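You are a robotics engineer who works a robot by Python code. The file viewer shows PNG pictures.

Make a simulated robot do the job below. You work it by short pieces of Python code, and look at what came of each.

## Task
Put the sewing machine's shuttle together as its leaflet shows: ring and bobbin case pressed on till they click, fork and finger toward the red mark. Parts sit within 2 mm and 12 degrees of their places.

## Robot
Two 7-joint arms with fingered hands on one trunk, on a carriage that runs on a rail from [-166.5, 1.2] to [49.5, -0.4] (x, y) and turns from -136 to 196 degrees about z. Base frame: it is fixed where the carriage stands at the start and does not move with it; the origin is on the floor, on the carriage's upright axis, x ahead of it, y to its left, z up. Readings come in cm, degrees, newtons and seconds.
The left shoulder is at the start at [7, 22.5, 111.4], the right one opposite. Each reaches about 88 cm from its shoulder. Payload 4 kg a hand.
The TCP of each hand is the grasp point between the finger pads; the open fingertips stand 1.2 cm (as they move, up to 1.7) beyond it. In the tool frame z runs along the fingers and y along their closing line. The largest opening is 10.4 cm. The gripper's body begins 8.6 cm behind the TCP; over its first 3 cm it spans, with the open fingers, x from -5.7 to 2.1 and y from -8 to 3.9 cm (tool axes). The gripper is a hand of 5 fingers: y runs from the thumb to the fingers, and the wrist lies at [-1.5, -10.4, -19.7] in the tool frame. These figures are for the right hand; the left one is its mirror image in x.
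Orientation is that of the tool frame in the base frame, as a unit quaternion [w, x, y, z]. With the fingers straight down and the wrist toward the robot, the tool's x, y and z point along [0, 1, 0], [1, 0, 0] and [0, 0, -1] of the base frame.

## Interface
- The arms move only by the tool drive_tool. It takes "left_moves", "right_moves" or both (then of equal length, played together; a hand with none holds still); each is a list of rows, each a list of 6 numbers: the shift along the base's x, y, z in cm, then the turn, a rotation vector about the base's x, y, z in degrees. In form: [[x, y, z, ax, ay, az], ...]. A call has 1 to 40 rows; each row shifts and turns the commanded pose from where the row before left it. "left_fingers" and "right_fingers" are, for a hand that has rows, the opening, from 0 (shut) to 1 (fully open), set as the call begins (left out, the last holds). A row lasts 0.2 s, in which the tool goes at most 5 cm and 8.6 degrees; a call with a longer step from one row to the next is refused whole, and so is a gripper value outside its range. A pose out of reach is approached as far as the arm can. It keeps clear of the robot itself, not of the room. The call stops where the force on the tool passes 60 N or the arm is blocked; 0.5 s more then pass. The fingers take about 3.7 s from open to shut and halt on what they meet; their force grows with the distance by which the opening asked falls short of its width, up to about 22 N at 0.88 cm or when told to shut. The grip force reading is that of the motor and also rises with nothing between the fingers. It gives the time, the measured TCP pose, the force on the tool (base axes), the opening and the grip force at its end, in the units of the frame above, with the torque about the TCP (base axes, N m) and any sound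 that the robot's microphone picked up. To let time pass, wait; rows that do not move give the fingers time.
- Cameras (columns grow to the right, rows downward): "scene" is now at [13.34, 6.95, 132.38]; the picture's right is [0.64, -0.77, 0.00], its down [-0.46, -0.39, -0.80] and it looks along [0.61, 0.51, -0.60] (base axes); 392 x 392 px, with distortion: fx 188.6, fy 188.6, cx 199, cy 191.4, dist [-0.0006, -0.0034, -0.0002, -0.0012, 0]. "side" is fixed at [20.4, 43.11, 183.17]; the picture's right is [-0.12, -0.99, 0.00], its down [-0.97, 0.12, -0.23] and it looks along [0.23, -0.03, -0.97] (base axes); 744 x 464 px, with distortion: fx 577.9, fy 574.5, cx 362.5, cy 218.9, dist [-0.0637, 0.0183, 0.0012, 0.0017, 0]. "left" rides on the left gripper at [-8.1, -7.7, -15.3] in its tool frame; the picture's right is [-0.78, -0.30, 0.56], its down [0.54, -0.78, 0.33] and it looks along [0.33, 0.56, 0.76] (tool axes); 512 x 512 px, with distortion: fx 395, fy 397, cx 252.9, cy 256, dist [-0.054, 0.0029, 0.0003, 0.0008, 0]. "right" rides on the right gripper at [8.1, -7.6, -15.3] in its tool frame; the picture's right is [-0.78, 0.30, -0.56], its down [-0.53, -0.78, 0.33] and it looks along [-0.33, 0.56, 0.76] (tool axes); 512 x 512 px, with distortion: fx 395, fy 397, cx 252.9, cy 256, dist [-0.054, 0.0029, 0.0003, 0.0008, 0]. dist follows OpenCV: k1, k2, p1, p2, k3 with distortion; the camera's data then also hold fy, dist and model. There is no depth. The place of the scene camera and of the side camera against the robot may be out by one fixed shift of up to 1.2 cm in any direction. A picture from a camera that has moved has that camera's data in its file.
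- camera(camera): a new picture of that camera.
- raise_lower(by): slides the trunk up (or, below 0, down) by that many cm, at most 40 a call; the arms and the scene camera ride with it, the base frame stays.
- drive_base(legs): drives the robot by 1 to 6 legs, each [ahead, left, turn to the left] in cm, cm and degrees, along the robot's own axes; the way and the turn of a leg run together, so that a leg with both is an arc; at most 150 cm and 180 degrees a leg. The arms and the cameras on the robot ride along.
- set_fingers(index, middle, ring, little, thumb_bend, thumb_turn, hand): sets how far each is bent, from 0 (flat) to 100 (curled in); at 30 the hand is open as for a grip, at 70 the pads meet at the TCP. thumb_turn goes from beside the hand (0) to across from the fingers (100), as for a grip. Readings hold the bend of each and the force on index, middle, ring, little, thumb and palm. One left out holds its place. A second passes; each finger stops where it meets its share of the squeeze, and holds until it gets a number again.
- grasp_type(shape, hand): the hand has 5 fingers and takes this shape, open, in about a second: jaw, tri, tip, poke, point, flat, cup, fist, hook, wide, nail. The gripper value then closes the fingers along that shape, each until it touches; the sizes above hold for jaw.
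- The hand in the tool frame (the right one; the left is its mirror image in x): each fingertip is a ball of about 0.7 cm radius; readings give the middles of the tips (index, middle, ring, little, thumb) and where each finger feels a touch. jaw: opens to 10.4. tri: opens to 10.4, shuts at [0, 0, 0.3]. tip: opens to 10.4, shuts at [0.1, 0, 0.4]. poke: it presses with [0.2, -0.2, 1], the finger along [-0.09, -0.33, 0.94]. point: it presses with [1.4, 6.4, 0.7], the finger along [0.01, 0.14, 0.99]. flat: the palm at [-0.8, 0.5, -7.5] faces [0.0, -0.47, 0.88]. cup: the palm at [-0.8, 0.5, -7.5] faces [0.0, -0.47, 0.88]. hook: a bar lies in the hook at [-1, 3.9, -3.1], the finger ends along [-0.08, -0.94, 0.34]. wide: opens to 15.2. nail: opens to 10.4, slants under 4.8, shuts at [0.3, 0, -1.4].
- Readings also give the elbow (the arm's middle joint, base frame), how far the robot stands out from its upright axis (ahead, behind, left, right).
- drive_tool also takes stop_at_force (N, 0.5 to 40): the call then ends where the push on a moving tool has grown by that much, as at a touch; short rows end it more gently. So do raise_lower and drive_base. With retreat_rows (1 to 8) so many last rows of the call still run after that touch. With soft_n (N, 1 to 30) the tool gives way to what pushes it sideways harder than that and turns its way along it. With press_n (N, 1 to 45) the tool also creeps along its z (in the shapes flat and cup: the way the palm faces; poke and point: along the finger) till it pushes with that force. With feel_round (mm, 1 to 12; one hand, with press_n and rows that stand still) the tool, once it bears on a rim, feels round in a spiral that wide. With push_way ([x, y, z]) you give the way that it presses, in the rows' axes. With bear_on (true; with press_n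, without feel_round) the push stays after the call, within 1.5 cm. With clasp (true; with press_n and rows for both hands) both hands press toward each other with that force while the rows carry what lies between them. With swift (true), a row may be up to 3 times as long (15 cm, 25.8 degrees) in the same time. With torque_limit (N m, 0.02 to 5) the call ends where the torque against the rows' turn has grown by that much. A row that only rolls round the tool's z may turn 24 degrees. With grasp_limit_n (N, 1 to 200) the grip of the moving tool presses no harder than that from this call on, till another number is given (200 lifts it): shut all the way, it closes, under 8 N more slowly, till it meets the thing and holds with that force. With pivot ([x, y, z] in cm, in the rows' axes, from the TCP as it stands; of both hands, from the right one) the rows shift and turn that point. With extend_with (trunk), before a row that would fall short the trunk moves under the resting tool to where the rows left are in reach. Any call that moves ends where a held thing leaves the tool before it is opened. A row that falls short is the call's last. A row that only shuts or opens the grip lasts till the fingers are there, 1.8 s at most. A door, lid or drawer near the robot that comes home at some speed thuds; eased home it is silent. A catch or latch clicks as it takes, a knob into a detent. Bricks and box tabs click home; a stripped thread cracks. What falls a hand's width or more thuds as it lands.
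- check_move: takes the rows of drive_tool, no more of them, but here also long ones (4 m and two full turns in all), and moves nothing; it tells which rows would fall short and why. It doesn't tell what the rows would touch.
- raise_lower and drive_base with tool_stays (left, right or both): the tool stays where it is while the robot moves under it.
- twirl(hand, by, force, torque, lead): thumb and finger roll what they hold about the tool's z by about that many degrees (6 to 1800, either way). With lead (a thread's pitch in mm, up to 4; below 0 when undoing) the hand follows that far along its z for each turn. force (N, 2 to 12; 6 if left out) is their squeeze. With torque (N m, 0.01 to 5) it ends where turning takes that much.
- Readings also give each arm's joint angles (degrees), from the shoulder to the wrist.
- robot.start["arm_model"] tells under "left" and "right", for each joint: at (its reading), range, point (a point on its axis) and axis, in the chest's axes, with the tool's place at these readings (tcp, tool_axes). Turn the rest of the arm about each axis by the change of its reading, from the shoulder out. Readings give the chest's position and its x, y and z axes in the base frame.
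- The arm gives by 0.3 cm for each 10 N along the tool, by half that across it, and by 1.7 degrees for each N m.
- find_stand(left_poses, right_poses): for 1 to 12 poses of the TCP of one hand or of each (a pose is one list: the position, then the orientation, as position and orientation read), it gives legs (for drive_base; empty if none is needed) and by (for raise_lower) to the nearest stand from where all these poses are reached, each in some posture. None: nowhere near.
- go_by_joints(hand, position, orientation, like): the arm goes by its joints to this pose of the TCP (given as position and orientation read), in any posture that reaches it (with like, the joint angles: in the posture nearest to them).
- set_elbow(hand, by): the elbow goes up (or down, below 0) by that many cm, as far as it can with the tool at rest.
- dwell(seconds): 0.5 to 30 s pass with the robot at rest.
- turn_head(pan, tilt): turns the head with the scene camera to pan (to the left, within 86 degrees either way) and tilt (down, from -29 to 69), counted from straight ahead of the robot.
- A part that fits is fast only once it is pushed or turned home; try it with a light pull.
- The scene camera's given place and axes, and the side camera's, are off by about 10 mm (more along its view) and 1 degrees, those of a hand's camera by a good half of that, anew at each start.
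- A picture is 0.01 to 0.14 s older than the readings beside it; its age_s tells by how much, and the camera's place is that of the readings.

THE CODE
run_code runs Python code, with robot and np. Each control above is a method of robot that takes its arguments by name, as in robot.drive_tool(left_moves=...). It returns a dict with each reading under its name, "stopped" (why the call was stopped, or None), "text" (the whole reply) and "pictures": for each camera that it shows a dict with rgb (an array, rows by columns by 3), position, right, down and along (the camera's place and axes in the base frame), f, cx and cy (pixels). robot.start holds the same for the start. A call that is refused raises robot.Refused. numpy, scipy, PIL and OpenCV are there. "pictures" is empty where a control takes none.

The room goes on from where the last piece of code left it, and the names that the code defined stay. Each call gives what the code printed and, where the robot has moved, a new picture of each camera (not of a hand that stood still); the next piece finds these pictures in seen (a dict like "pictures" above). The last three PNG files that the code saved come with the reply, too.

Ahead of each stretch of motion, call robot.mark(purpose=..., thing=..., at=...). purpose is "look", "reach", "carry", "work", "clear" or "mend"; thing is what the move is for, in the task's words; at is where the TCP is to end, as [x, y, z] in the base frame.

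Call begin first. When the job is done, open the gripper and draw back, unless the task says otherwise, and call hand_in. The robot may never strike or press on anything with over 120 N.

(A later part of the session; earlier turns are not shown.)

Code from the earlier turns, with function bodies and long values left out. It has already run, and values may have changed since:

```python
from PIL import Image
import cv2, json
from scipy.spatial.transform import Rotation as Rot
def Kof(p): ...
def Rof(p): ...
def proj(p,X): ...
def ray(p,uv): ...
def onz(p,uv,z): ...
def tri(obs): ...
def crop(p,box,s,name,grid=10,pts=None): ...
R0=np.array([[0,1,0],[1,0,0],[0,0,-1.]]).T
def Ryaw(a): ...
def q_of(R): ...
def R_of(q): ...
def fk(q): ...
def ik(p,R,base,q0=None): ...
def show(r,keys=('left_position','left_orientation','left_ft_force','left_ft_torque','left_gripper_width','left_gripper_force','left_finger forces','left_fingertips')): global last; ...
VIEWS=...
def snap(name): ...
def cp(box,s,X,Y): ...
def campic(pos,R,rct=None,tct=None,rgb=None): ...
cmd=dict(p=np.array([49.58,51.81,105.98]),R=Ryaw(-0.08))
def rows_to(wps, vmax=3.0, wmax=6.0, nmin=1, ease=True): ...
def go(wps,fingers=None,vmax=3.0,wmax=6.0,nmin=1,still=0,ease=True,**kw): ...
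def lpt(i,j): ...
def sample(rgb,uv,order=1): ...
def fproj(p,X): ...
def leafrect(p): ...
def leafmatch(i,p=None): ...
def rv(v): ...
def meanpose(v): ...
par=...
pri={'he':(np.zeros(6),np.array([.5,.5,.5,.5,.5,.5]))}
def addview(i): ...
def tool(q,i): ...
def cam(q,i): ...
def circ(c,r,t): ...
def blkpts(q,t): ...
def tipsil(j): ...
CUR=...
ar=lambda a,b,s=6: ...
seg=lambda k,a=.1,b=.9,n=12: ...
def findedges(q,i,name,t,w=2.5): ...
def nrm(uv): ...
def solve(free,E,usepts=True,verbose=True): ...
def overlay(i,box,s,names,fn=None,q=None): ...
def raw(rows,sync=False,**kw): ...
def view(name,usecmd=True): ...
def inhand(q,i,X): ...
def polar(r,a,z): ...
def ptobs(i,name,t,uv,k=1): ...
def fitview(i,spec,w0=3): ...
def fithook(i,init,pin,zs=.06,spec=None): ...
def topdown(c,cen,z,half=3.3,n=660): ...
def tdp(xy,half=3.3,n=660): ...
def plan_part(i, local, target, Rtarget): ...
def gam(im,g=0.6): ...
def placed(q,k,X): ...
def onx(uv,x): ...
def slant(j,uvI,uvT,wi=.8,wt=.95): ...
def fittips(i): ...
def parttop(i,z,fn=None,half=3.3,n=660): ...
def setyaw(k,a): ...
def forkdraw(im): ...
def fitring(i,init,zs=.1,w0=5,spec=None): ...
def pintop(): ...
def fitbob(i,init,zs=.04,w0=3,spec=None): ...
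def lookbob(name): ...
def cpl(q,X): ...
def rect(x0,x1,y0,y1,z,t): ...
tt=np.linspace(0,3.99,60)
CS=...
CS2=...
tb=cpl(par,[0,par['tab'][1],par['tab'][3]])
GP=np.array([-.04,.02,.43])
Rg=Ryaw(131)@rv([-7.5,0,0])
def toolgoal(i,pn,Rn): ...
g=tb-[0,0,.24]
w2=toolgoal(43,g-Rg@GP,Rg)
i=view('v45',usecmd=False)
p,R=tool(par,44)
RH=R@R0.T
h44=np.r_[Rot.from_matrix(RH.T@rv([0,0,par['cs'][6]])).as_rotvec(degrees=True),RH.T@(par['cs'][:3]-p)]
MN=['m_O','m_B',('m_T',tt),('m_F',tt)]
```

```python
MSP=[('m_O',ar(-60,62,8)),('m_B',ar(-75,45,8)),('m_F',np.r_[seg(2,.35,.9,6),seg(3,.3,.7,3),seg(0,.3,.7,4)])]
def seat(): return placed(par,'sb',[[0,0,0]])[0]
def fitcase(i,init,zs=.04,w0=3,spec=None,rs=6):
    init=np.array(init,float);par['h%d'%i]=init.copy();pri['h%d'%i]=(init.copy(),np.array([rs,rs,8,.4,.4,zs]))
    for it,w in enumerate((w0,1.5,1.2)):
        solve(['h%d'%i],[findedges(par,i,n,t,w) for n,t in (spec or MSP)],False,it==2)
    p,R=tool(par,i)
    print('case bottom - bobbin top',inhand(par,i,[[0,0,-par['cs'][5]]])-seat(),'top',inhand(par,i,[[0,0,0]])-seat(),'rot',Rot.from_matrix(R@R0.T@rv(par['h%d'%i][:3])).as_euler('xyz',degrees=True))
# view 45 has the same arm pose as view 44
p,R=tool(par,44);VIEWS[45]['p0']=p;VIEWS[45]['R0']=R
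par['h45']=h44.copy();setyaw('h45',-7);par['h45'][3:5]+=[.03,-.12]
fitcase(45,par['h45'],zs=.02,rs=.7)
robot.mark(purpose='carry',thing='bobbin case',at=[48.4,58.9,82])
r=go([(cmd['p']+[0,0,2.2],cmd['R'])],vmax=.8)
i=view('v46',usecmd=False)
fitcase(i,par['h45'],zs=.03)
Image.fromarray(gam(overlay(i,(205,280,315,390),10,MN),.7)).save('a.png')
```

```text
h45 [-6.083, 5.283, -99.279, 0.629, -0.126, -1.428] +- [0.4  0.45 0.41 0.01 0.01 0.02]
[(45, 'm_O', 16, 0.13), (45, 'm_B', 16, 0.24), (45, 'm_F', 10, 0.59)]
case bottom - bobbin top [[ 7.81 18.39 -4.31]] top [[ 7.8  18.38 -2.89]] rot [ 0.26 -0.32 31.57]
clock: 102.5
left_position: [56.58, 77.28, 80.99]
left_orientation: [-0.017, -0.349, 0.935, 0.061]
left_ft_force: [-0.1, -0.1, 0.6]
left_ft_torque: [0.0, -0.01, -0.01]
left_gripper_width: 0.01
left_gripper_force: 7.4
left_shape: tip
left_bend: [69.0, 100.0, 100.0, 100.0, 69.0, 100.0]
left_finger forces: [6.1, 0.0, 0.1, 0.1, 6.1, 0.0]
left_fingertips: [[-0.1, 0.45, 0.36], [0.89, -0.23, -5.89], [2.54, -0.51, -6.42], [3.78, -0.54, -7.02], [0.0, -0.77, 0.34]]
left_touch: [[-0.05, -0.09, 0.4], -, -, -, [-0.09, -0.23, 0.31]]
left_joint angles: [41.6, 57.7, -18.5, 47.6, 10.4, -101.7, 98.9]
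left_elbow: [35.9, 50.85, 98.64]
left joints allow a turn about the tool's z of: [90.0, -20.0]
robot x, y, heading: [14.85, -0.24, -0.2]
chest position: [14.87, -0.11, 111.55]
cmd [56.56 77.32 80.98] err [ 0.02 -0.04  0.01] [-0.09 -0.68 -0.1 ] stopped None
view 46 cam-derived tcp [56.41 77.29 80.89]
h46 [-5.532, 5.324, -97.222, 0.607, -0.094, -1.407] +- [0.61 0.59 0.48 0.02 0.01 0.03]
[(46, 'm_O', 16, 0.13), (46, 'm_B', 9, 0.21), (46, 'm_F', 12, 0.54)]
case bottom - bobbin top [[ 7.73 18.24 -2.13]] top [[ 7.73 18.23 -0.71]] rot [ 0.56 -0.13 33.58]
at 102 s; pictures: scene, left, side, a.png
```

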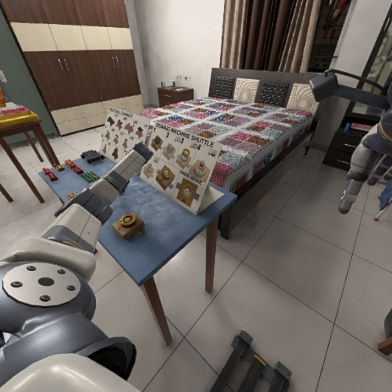

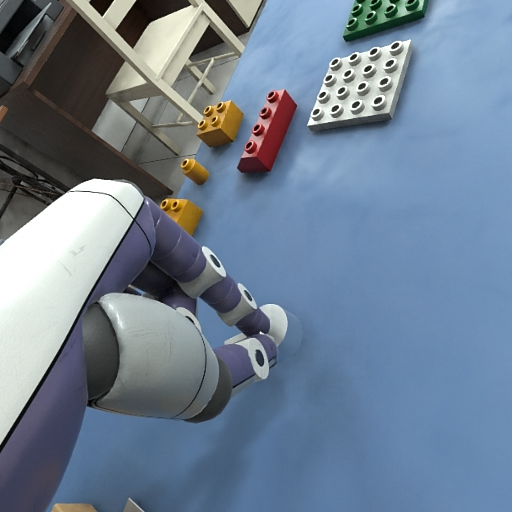

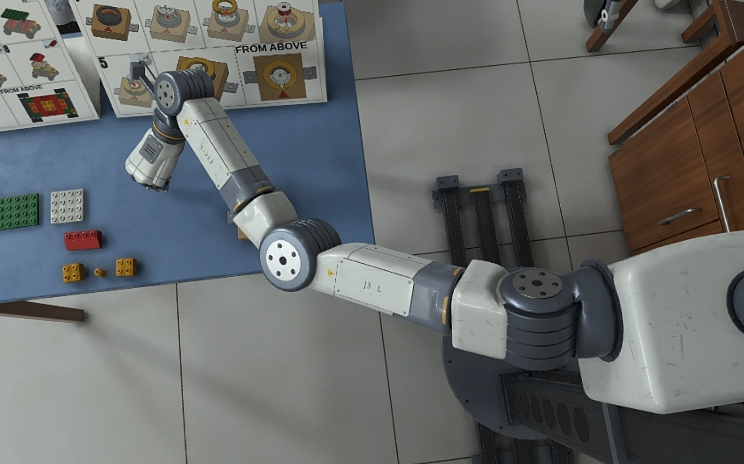

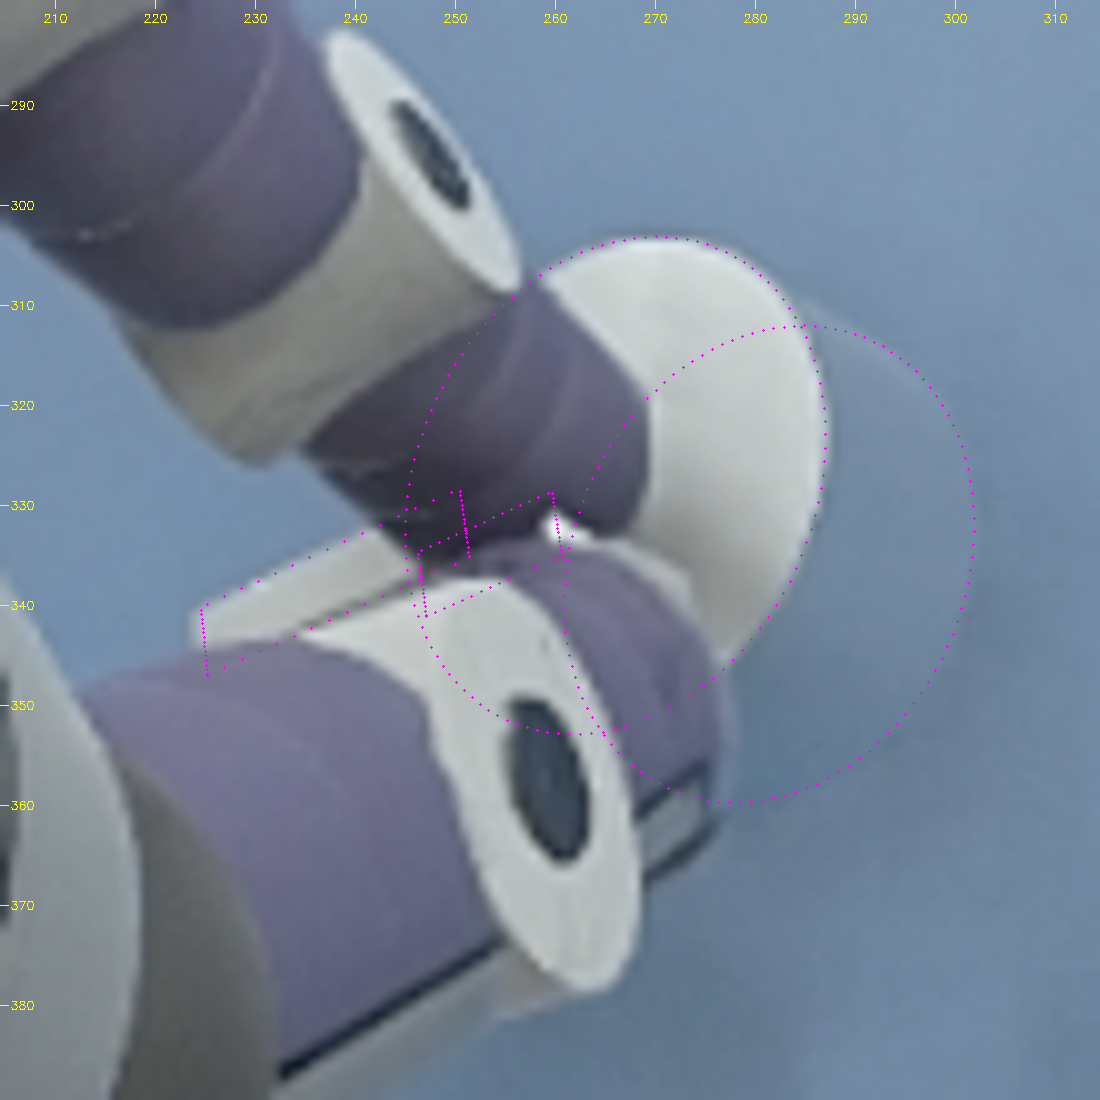

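```python
ST=seat();BY=par['blk'][0]
w=[plan_part(46,[0,0,-1.42],[55.2,76,82.0],rv([0,0,29])),plan_part(46,[0,0,-1.42],ST+[.3,.7,2.6],rv([0,0,BY])),plan_part(46,[0,0,-1.42],ST+[0,0,.8],rv([0,0,BY]))]
t=robot.check_move(left_moves=rows_to(w,1.9,4))['text'];print(t)
if t.startswith('every row'):
    r=go(w,vmax=1.9,wmax=4)
    i=view('v47',usecmd=False);pri['v47']=(np.zeros(6),np.array([.12]*3+[.08]*3))
    par['h47']=par['h46'].copy()
    Image.fromarray(gam(overlay(i,(200,250,380,430),6,MN+['srO','srI','sbO','blk']),.7)).save('a.png')
```

```text
every row is in reach
left fingertips at the last pose, as now bent (base frame): [[48.4, 59.5, 83.5], [47.5, 57.9, 89.7], [46.0, 57.3, 90.2], [44.8, 57.1, 90.7], [48.4, 58.2, 83.4]]
clock: 106.2
left_position: [48.3, 58.91, 83.95]
left_orientation: [-0.003, -0.062, 0.996, 0.061]
left_ft_force: [-0.2, 0.0, -0.7]
left_ft_torque: [0.02, 0.02, -0.02]
left_gripper_width: 0.01
left_gripper_force: 6.7
left_shape: tip
left_bend: [69.0, 100.0, 100.0, 100.0, 69.0, 100.0]
left_finger forces: [6.5, 0.1, 0.0, 0.0, 6.3, 0.0]
left_fingertips: [[-0.1, 0.45, 0.36], [0.89, -0.23, -5.89], [2.47, -0.38, -6.5], [3.69, -0.55, -7.05], [-0.06, -0.91, 0.24]]
left_touch: [[-0.02, -0.08, 0.34], -, -, -, [-0.06, -0.29, 0.33]]
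left_joint angles: [-31.9, 69.5, 27.0, 119.5, 30.2, -109.9, 107.2]
left_elbow: [17.38, 54.62, 101.19]
left joints allow a turn about the tool's z of: [270.0, -30.0]
robot x, y, heading: [14.85, -0.24, -0.2]
chest position: [14.96, 0.01, 111.46]
cmd [48.4  58.98 83.92] err [-0.1  -0.07  0.03] [-0.19 -0.16 -0.08] stopped None
view 47 cam-derived tcp [48.19 58.83 83.88]
at 106 s; pictures: scene, left, side, a.png
```

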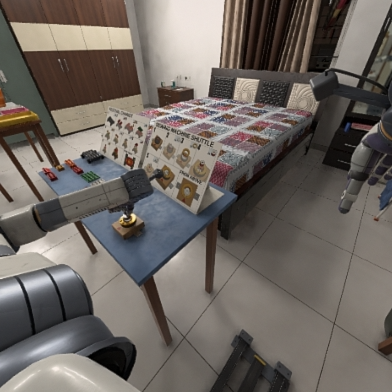

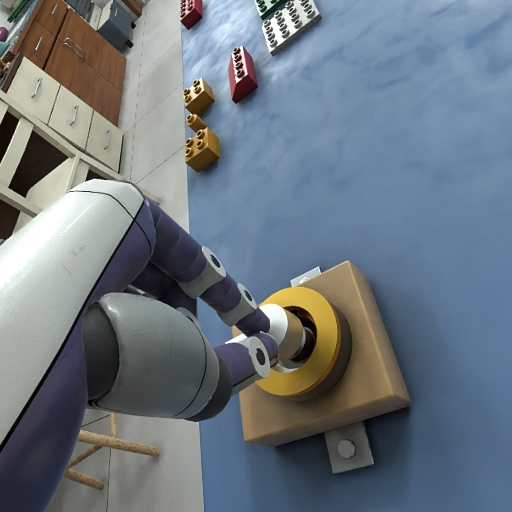

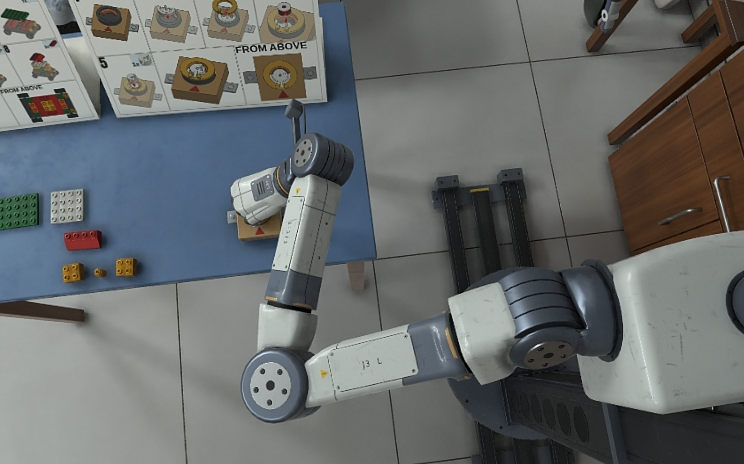

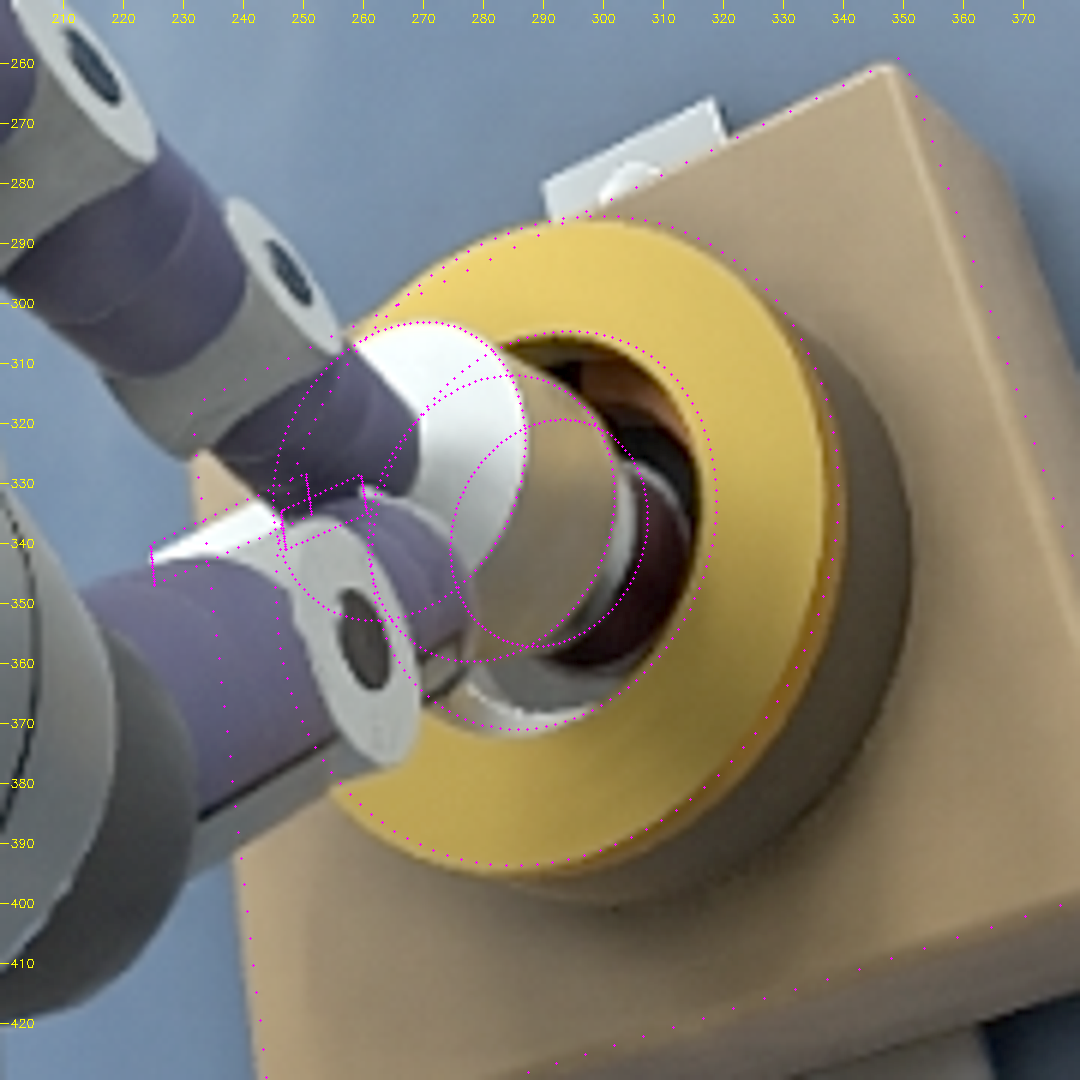

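```python
RS6=[('srO',np.r_[ar(-100,-60),ar(0,120)]),('srI',ar(-70,90,8)),('blk',np.r_[seg(1,.04,.2,4),seg(2,.65,.95,6)])]
MSP=[('m_O',ar(-50,62,8)),('m_B',ar(-50,45,8)),('m_F',seg(2,.4,.9,6))]
fitview(47,RS6+[('sbO',ar(-45,10,10))],3)
h=par['h46'].copy();h[5]=-1.42;fitcase(47,h,zs=.025)
print('pin - bobbin',pintop()-seat())
Image.fromarray(gam(overlay(47,(215,280,345,400),9,MN+['srO','srI','sbO']),.7)).save('a.png')
Image.fromarray(np.vstack([cv2.resize(forkdraw(parttop(j,.48,fn=lambda X:placed(par,'sr',X)))[440:660,160:500],None,fx=3,fy=3) for j in (34,35)])).save('b.png')
```

```text
v47 [-0.161, 0.154, -0.083, 0.115, 0.032, -0.061] +- [0.1  0.1  0.11 0.01 0.01 0.03]
[(47, 'srO', 28, 0.26), (47, 'srI', 20, 0.18), (47, 'blk', 10, 0.23), (47, 'sbO', 6, 0.06)]
tool [48.36 58.9  83.85] [ 5.92 -4.99 96.96]
h47 [-7.393, 5.519, -95.614, 0.605, -0.113, -1.421] +- [0.66 0.72 0.52 0.01 0.01 0.02]
[(47, 'm_O', 15, 0.29), (47, 'm_B', 11, 0.17), (47, 'm_F', 6, 0.06)]
case bottom - bobbin top [[ 0.06 -0.06  0.76]] top [[ 0.04 -0.03  2.19]] rot [-1.24 -0.73  1.27]
pin - bobbin [ 0.02 -0.01  0.57]
at 106 s; pictures: a.png, b.png
```

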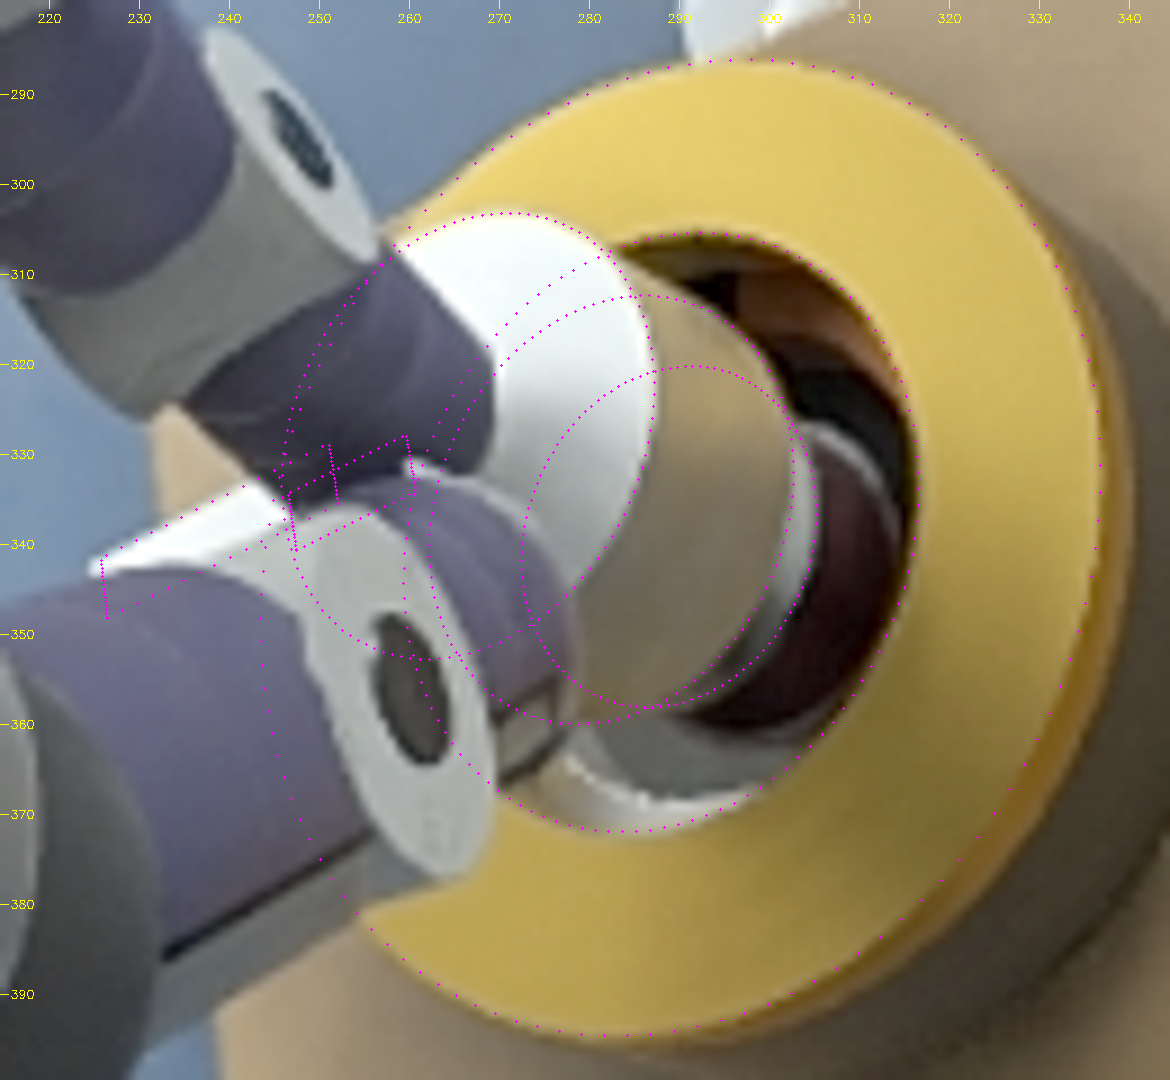

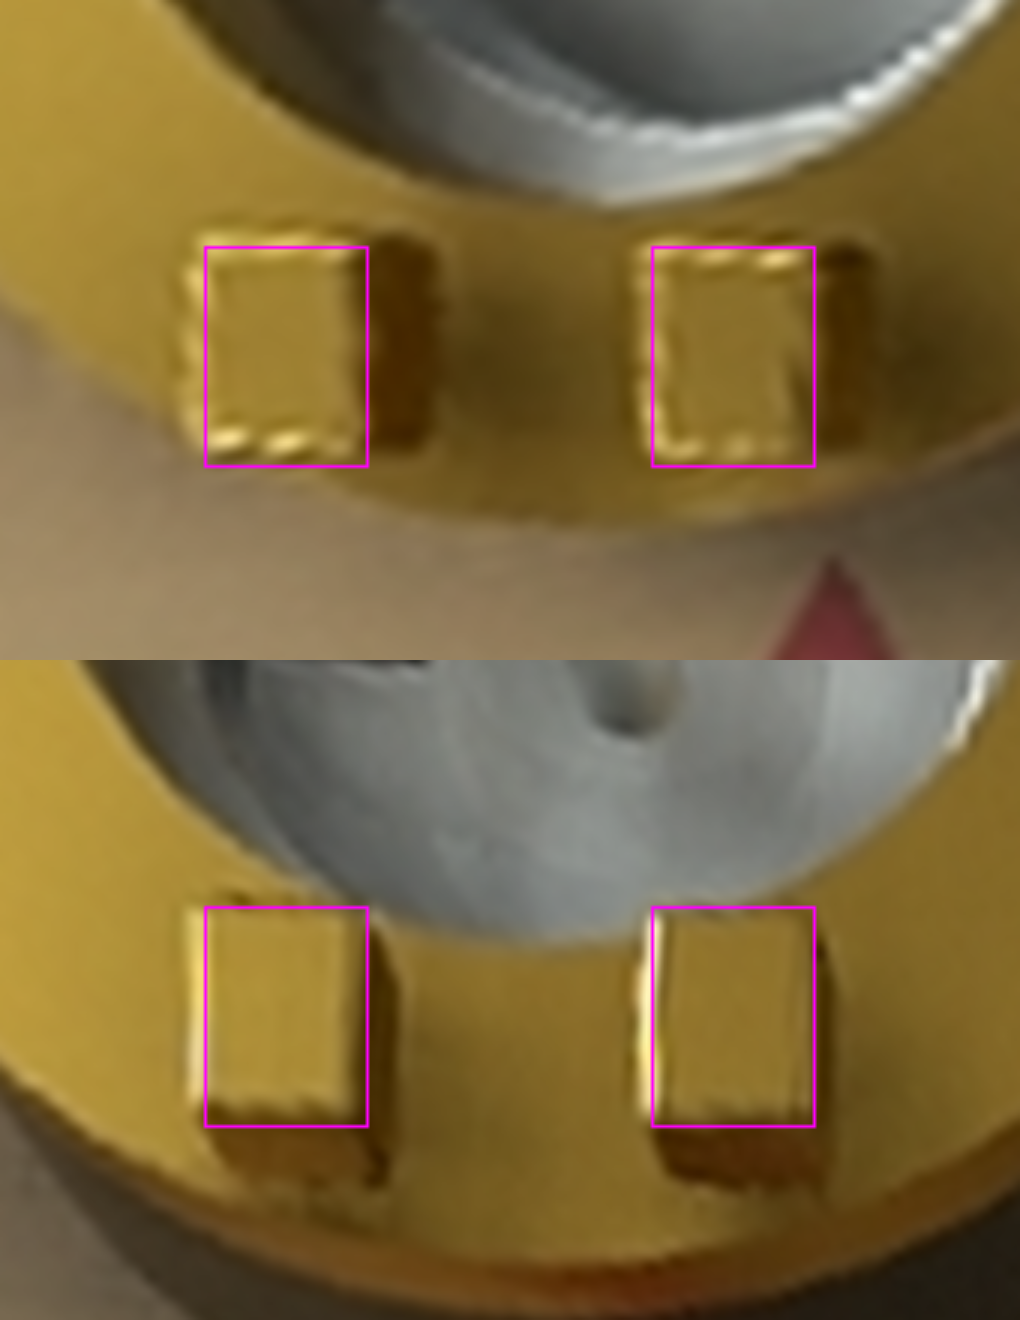

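```python
def lookcase(name,prev,zs=.025,spec=None):
    i=view(name,usecmd=False);pri['v%d'%i]=(np.zeros(6),np.array([.12]*3+[.08]*3))
    fitview(i,RS6,3);h=par[prev].copy();fitcase(i,h,zs=zs,spec=spec);return i
r=go([plan_part(47,[0,0,-1.42],ST+[.02,-.02,.2],rv([-.4,-.2,-.7]))],vmax=.25)
i=lookcase('v48','h47')
d=inhand(par,i,[[0,0,-1.42]])[0]-seat()
if np.hypot(*d[:2])<.075:
    r=raw([[-d[0]*.5,-d[1]*.5,-.05]]+[[0,0,-.08]]*6+[[0,0,0]]*2,stop_at_force=3.5,sync=True)
    i=lookcase('v49','h48')
Image.fromarray(gam(overlay(i,(205,275,335,400),9,MN+['srO','srI','sbO']),.7)).save('a.png')
```

```text
clock: 107.3
left_position: [48.3, 58.81, 83.33]
left_orientation: [-0.006, -0.046, 0.996, 0.071]
left_ft_force: [0.1, 0.6, -0.2]
left_ft_torque: [0.0, 0.0, -0.04]
left_gripper_width: 0.01
left_gripper_force: 7.0
left_shape: tip
left_bend: [69.0, 100.0, 100.0, 100.0, 69.0, 100.0]
left_finger forces: [6.4, 0.0, 0.1, 0.0, 6.4, 0.0]
left_fingertips: [[-0.1, 0.45, 0.36], [0.89, -0.23, -5.89], [2.47, -0.38, -6.5], [3.69, -0.55, -7.05], [-0.06, -0.91, 0.24]]
left_touch: [[-0.16, 0.01, 0.41], -, -, -, [-0.17, -0.28, 0.22]]
left_joint angles: [-33.1, 69.2, 26.6, 120.0, 28.3, -108.5, 106.6]
left_elbow: [17.24, 54.5, 101.42]
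left joints allow a turn about the tool's z of: [270.0, -30.0]
robot x, y, heading: [14.86, -0.24, -0.2]
chest position: [14.96, 0.01, 111.47]
cmd [48.36 58.98 83.34] err [-0.06 -0.17 -0.01] [ 0.08 -0.16  0.08] stopped None
view 48 cam-derived tcp [48.24 58.97 83.32]
v48 [-0.15, 0.157, -0.072, 0.061, 0.012, -0.025] +- [0.1  0.1  0.11 0.01 0.01 0.03]
[(48, 'srO', 27, 0.33), (48, 'srI', 20, 0.39), (48, 'blk', 10, 0.21)]
tool [48.33 58.9  83.3 ] [ 7.01 -5.67 95.11]
h48 [-7.437, 5.903, -95.504, 0.61, -0.117, -1.42] +- [0.64 0.71 0.52 0.01 0.01 0.02]
[(48, 'm_O', 15, 0.19), (48, 'm_B', 12, 0.11), (48, 'm_F', 6, 0.11)]
case bottom - bobbin top [[ 0.03 -0.01  0.23]] top [[ 0.03 -0.    1.65]] rot [-0.4  -0.12 -0.42]
clock: 109.5
left_position: [48.24, 58.96, 82.88]
left_orientation: [-0.006, -0.046, 0.996, 0.07]
left_ft_force: [0.1, -0.7, 0.0]
left_mean force: [-0.15, 0.1, 0.07]
left_ft_torque: [0.0, 0.0, 0.0]
left_gripper_width: 0.01
left_gripper_force: 6.4
left_shape: tip
left_bend: [69.0, 100.0, 100.0, 100.0, 69.0, 100.0]
left_finger forces: [6.3, 0.0, 0.0, 0.0, 6.3, 0.0]
left_fingertips: [[-0.1, 0.45, 0.36], [0.89, -0.23, -5.89], [2.47, -0.38, -6.5], [3.69, -0.55, -7.05], [0.03, -0.83, 0.31]]
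left_touch: [[-0.14, -0.08, 0.39], -, -, -, [-0.06, -0.27, 0.29]]
left_joint angles: [-33.2, 68.9, 25.7, 119.7, 27.7, -107.8, 107.0]
left_elbow: [17.27, 54.59, 100.84]
left joints allow a turn about the tool's z of: [270.0, -30.0]
robot x, y, heading: [14.85, -0.24, -0.2]
chest position: [14.96, 0.01, 111.47]
cmd [48.34 58.99 82.81] err [-0.1  -0.03  0.07] [-0.03 -0.17  0.08] stopped None
view 49 cam-derived tcp [48.17 58.89 82.58]
v49 [-0.085, 0.14, -0.058, 0.058, 0.007, -0.009] +- [0.1  0.1  0.11 0.01 0.02 0.03]
[(49, 'srO', 26, 0.39), (49, 'srI', 21, 0.27), (49, 'blk', 8, 0.5)]
tool [48.26 58.93 82.72] [ 6.96 -5.73 95.14]
h49 [-7.103, 5.426, -95.473, 0.607, -0.112, -1.42] +- [0.65 0.7  0.51 0.01 0.01 0.02]
[(49, 'm_O', 15, 0.13), (49, 'm_B', 11, 0.08), (49, 'm_F', 6, 0.16)]
case bottom - bobbin top [[-0.04  0.03 -0.35]] top [[-0.04  0.03  1.07]] rot [ 0.11 -0.25 -0.35]
at 110 s; pictures: scene, left, side, a.png
```

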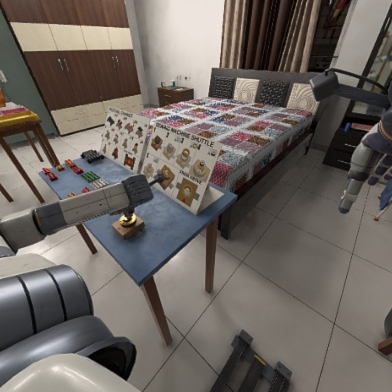

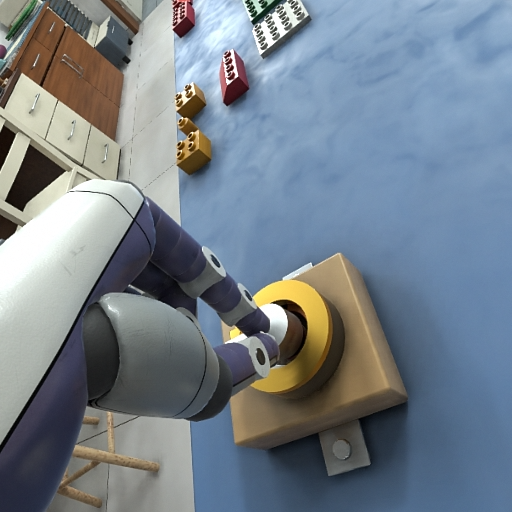

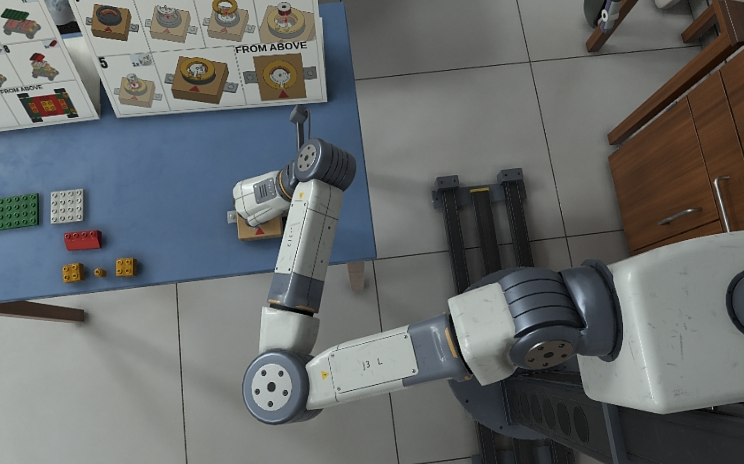

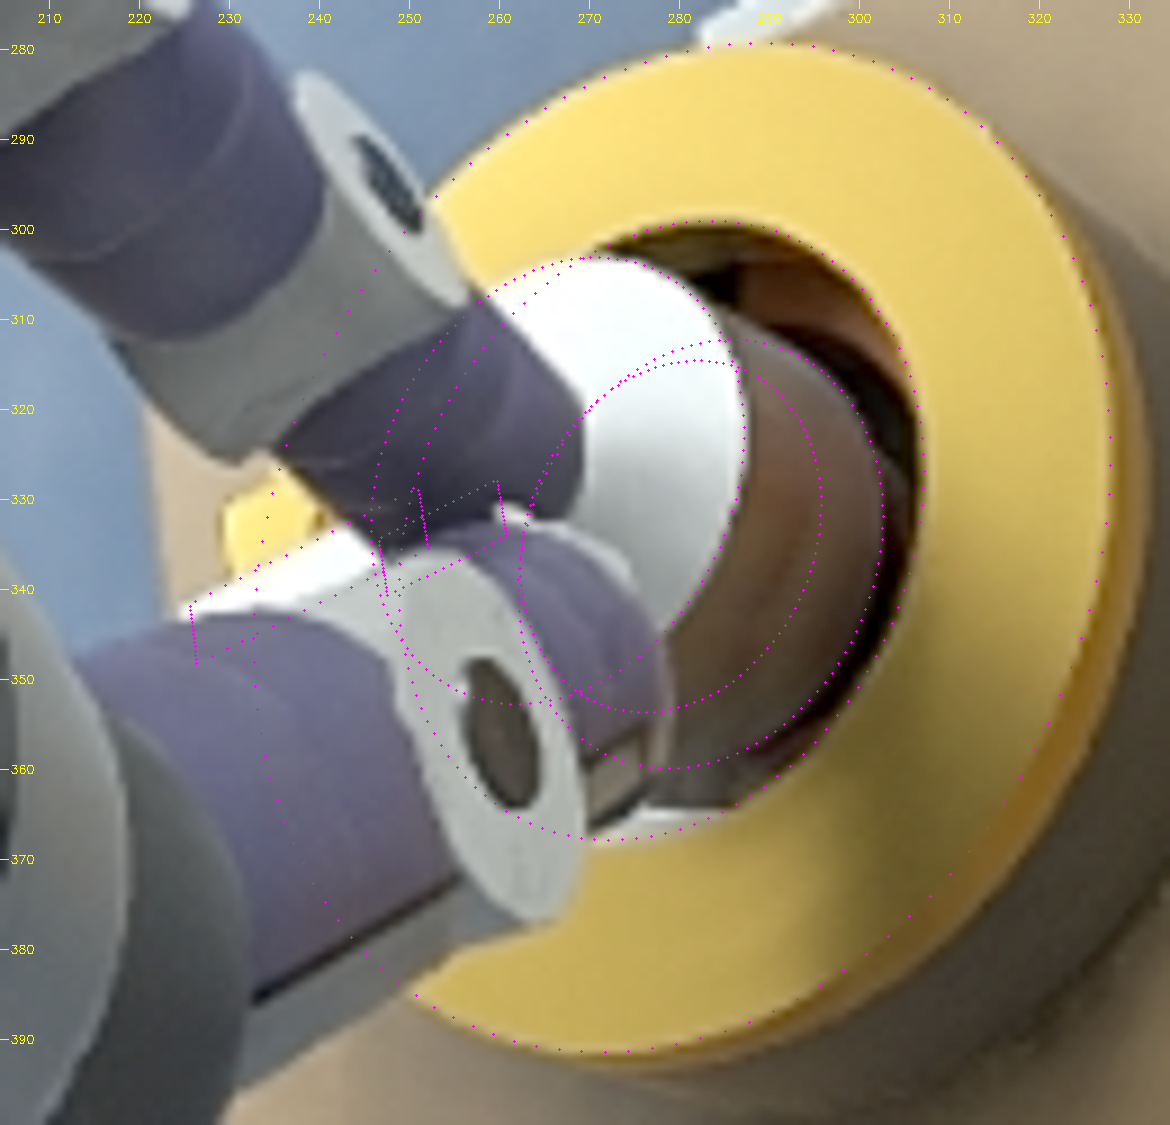

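```python
r=raw([[.04,-.02,-.08]]+[[0,0,-.08]]*8+[[0,0,0]]*2,stop_at_force=4,sync=True)
MSP2=[('m_O',ar(-50,62,8)),('m_F',seg(2,.4,.9,6))]
def lookcase(name,prev,zs=.025,spec=None,rs=6):
    i=view(name,usecmd=False);pri['v%d'%i]=(np.zeros(6),np.array([.12]*3+[.08]*3))
    fitview(i,RS6,3);h=par[prev].copy();fitcase(i,h,zs=zs,spec=spec,rs=rs);return i
i=lookcase('v50','h49',spec=MSP2,rs=1.5)
Image.fromarray(gam(overlay(i,(205,275,335,400),9,MN+['srO','srI']),.7)).save('a.png')
```

```text
clock: 111.9
left_position: [48.36, 58.86, 81.97]
left_orientation: [-0.006, -0.046, 0.996, 0.071]
left_ft_force: [-0.4, -0.1, 0.2]
left_mean force: [-0.1, -0.09, 0.25]
left_ft_torque: [-0.01, -0.02, 0.0]
left_gripper_width: 0.01
left_gripper_force: 7.2
left_shape: tip
left_bend: [69.0, 100.0, 100.0, 100.0, 71.0, 100.0]
left_finger forces: [6.4, 0.0, 0.0, 0.0, 6.4, 0.0]
left_fingertips: [[-0.1, 0.45, 0.36], [0.89, -0.23, -5.89], [2.47, -0.38, -6.5], [3.69, -0.55, -7.05], [0.03, -0.83, 0.31]]
left_touch: [[-0.06, 0.09, 0.35], -, -, -, [-0.06, -0.23, 0.32]]
left_joint angles: [-32.7, 69.0, 24.1, 119.3, 27.4, -107.1, 107.8]
left_elbow: [17.33, 54.48, 100.99]
left joints allow a turn about the tool's z of: [270.0, -30.0]
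robot x, y, heading: [14.85, -0.24, -0.2]
chest position: [14.95, 0.01, 111.47]
cmd [48.38 58.97 82.16] err [-0.02 -0.11 -0.19] [ 0.08 -0.16  0.08] stopped None
view 50 cam-derived tcp [48.16 58.88 81.97]
v50 [-0.108, 0.095, -0.053, 0.067, 0.016, 0.059] +- [0.1  0.1  0.11 0.01 0.02 0.03]
[(50, 'srO', 25, 0.44), (50, 'srI', 21, 0.17), (50, 'blk', 8, 0.39)]
tool [48.33 58.89 82.03] [ 7.   -5.79 95.14]
h50 [-6.662, 4.812, -97.701, 0.631, -0.094, -1.419] +- [1.33 1.19 1.05 0.02 0.02 0.02]
[(50, 'm_O', 15, 0.13), (50, 'm_F', 6, 0.19)]
case bottom - bobbin top [[ 0.01  0.02 -1.04]] top [[0.   0.   0.39]] rot [ 0.87 -0.16 -2.55]
at 112 s; pictures: scene, left, side, a.png
```

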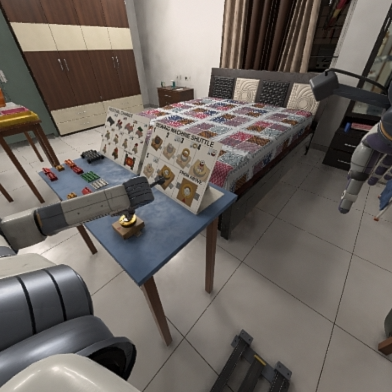

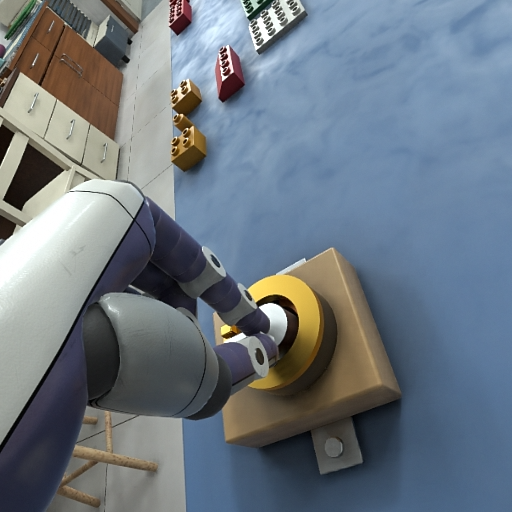

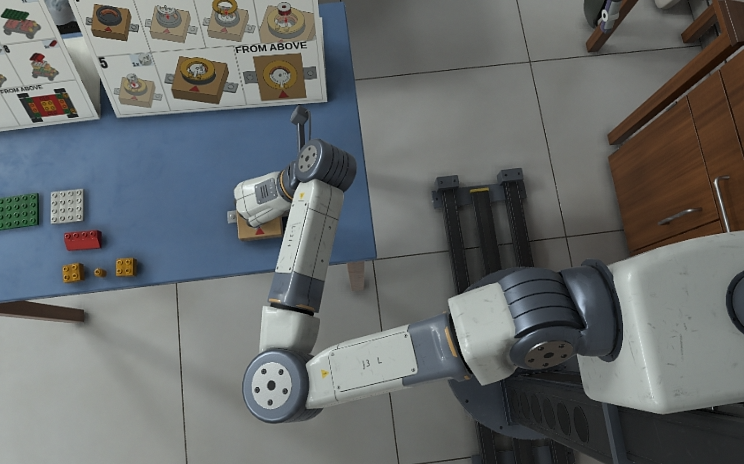

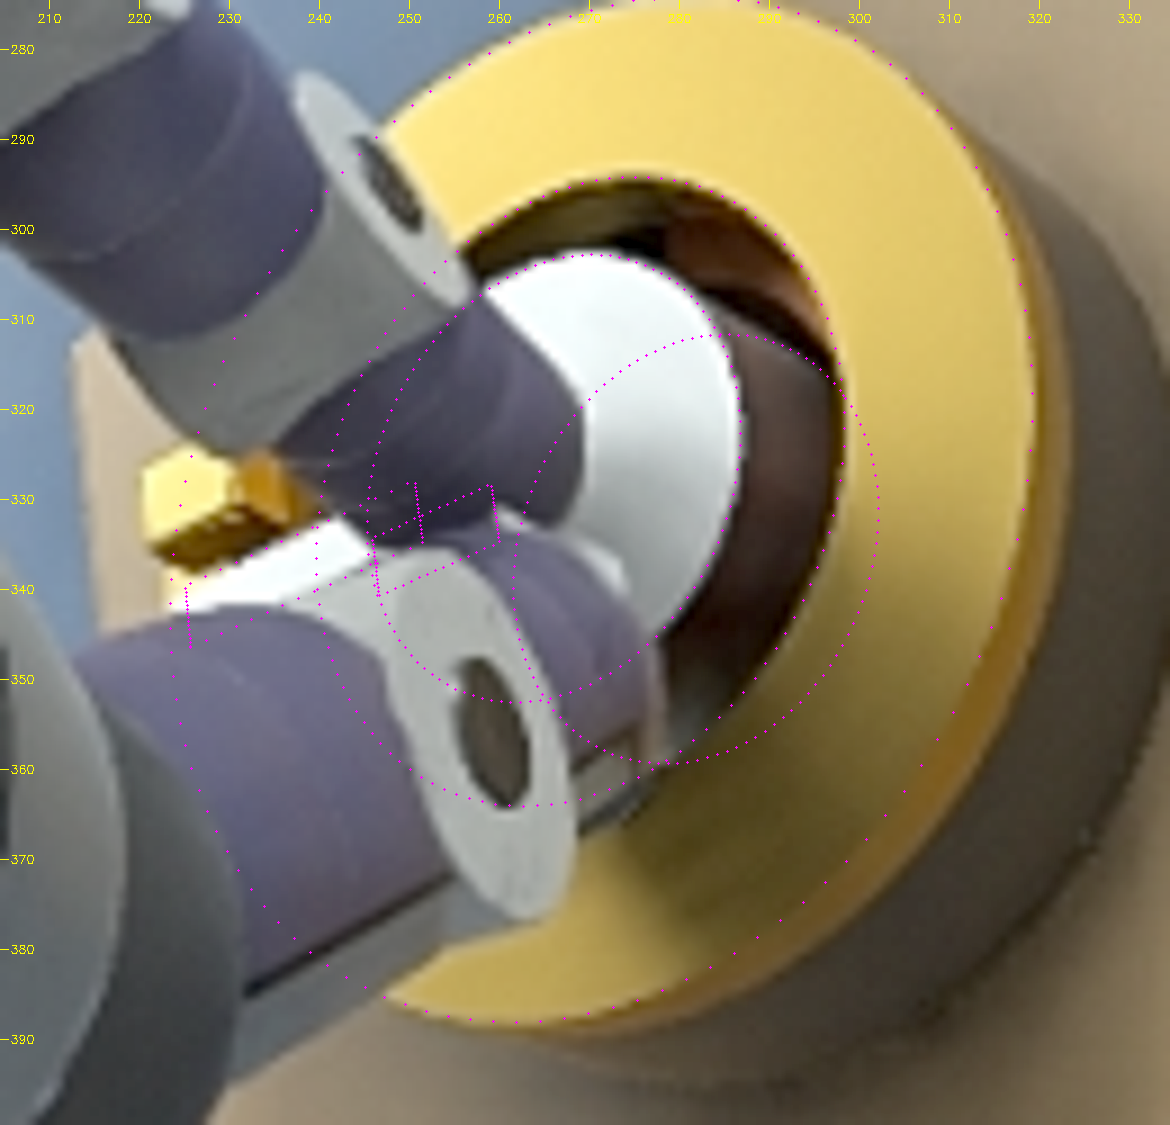

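```python
print(cmd)
p=robot.camera(camera='left')
print(p['text'])
from PIL import Image
Image.fromarray(p['pictures']['left']['rgb']).resize((1024,1024),Image.LANCZOS).save('now.png')
```

```text
{'p': array([48.38, 58.97, 81.97]), 'R': array([[-1.  , -0.09, -0.02],
       [-0.09,  0.99,  0.14],
       [ 0.01,  0.14, -0.99]])}
taken
at 112 s; pictures: now.png
```

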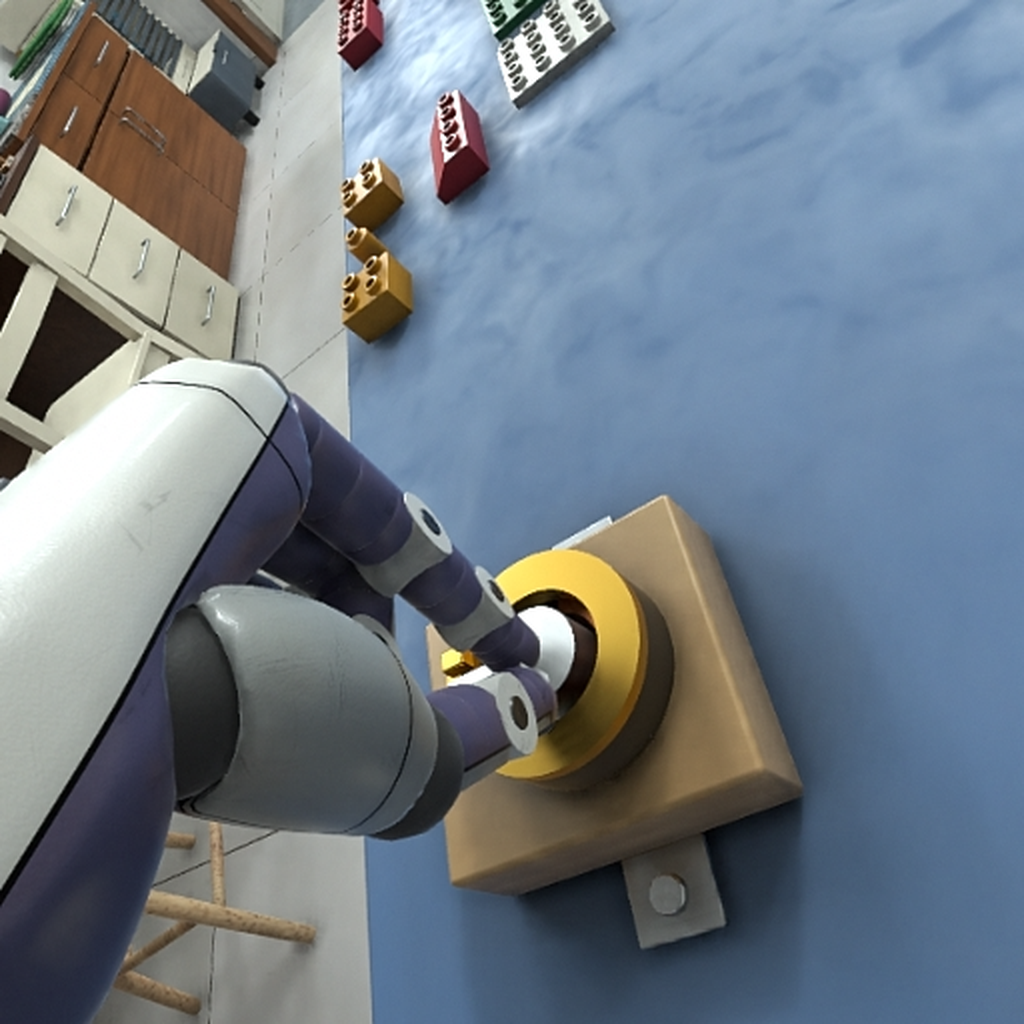

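```python
robot.mark(purpose='work',thing='bobbin case',at=[48.33,58.9,81.85])
r=raw([[0,0,0]]*5,press_n=10,push_way=[0,0,-1],sync=True,left_fingers=0.0,grasp_limit_n=12)
i=lookcase('casepress','h50',spec=MSP2,rs=1.5)
crop(VIEWS[i]['pic'],(200,260,350,410),6,'c.png')
```

```text
clock: 113.1
left_position: [48.37, 58.85, 81.88]
left_orientation: [-0.002, -0.048, 0.996, 0.073]
left_ft_force: [-1.9, 1.0, 10.9]
left_mean force: [-0.9, -0.24, 6.75]
left_ft_torque: [0.08, 0.0, -0.01]
left_gripper_width: 0.01
left_gripper_force: 12.2
left_shape: tip
left_bend: [69.0, 100.0, 100.0, 100.0, 69.0, 100.0]
left_finger forces: [19.9, 0.0, 0.0, 0.0, 11.3, 0.1]
left_fingertips: [[-0.1, 0.45, 0.36], [0.89, -0.23, -5.89], [2.47, -0.38, -6.5], [3.7, -0.61, -7.07], [-0.02, -0.66, 0.19]]
left_touch: [[-0.08, 0.35, 0.73], -, -, -, [0.02, -0.18, 0.33]]
left_joint angles: [-32.1, 69.1, 22.9, 118.9, 26.9, -106.7, 108.5]
left_elbow: [17.51, 54.45, 100.79]
left joints allow a turn about the tool's z of: [270.0, -60.0]
robot x, y, heading: [14.85, -0.24, -0.2]
chest position: [14.88, -0.17, 111.44]
heard: snap
cmd [48.38 58.97 81.97] err [-0.01 -0.12 -0.09] [ 0.33 -0.62  0.27] stopped None
view 51 cam-derived tcp [48.3  58.89 81.92]
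v51 [-0.084, 0.078, -0.041, 0.075, -0.01, -0.043] +- [0.1  0.1  0.11 0.01 0.02 0.03]
[(51, 'srO', 24, 0.63), (51, 'srI', 21, 0.18), (51, 'blk', 8, 0.75)]
tool [48.41 58.86 81.86] [ 6.96 -6.38 95.24]
h51 [-6.738, 5.066, -98.8, 0.684, -0.043, -1.419] +- [1.33 1.18 1.02 0.02 0.02 0.02]
[(51, 'm_O', 15, 0.11), (51, 'm_F', 6, 0.09)]
case bottom - bobbin top [[ 0.05  0.06 -1.2 ]] top [[0.04 0.03 0.22]] rot [ 1.05 -0.34 -3.56]
at 113 s; pictures: scene, side, c.png
```

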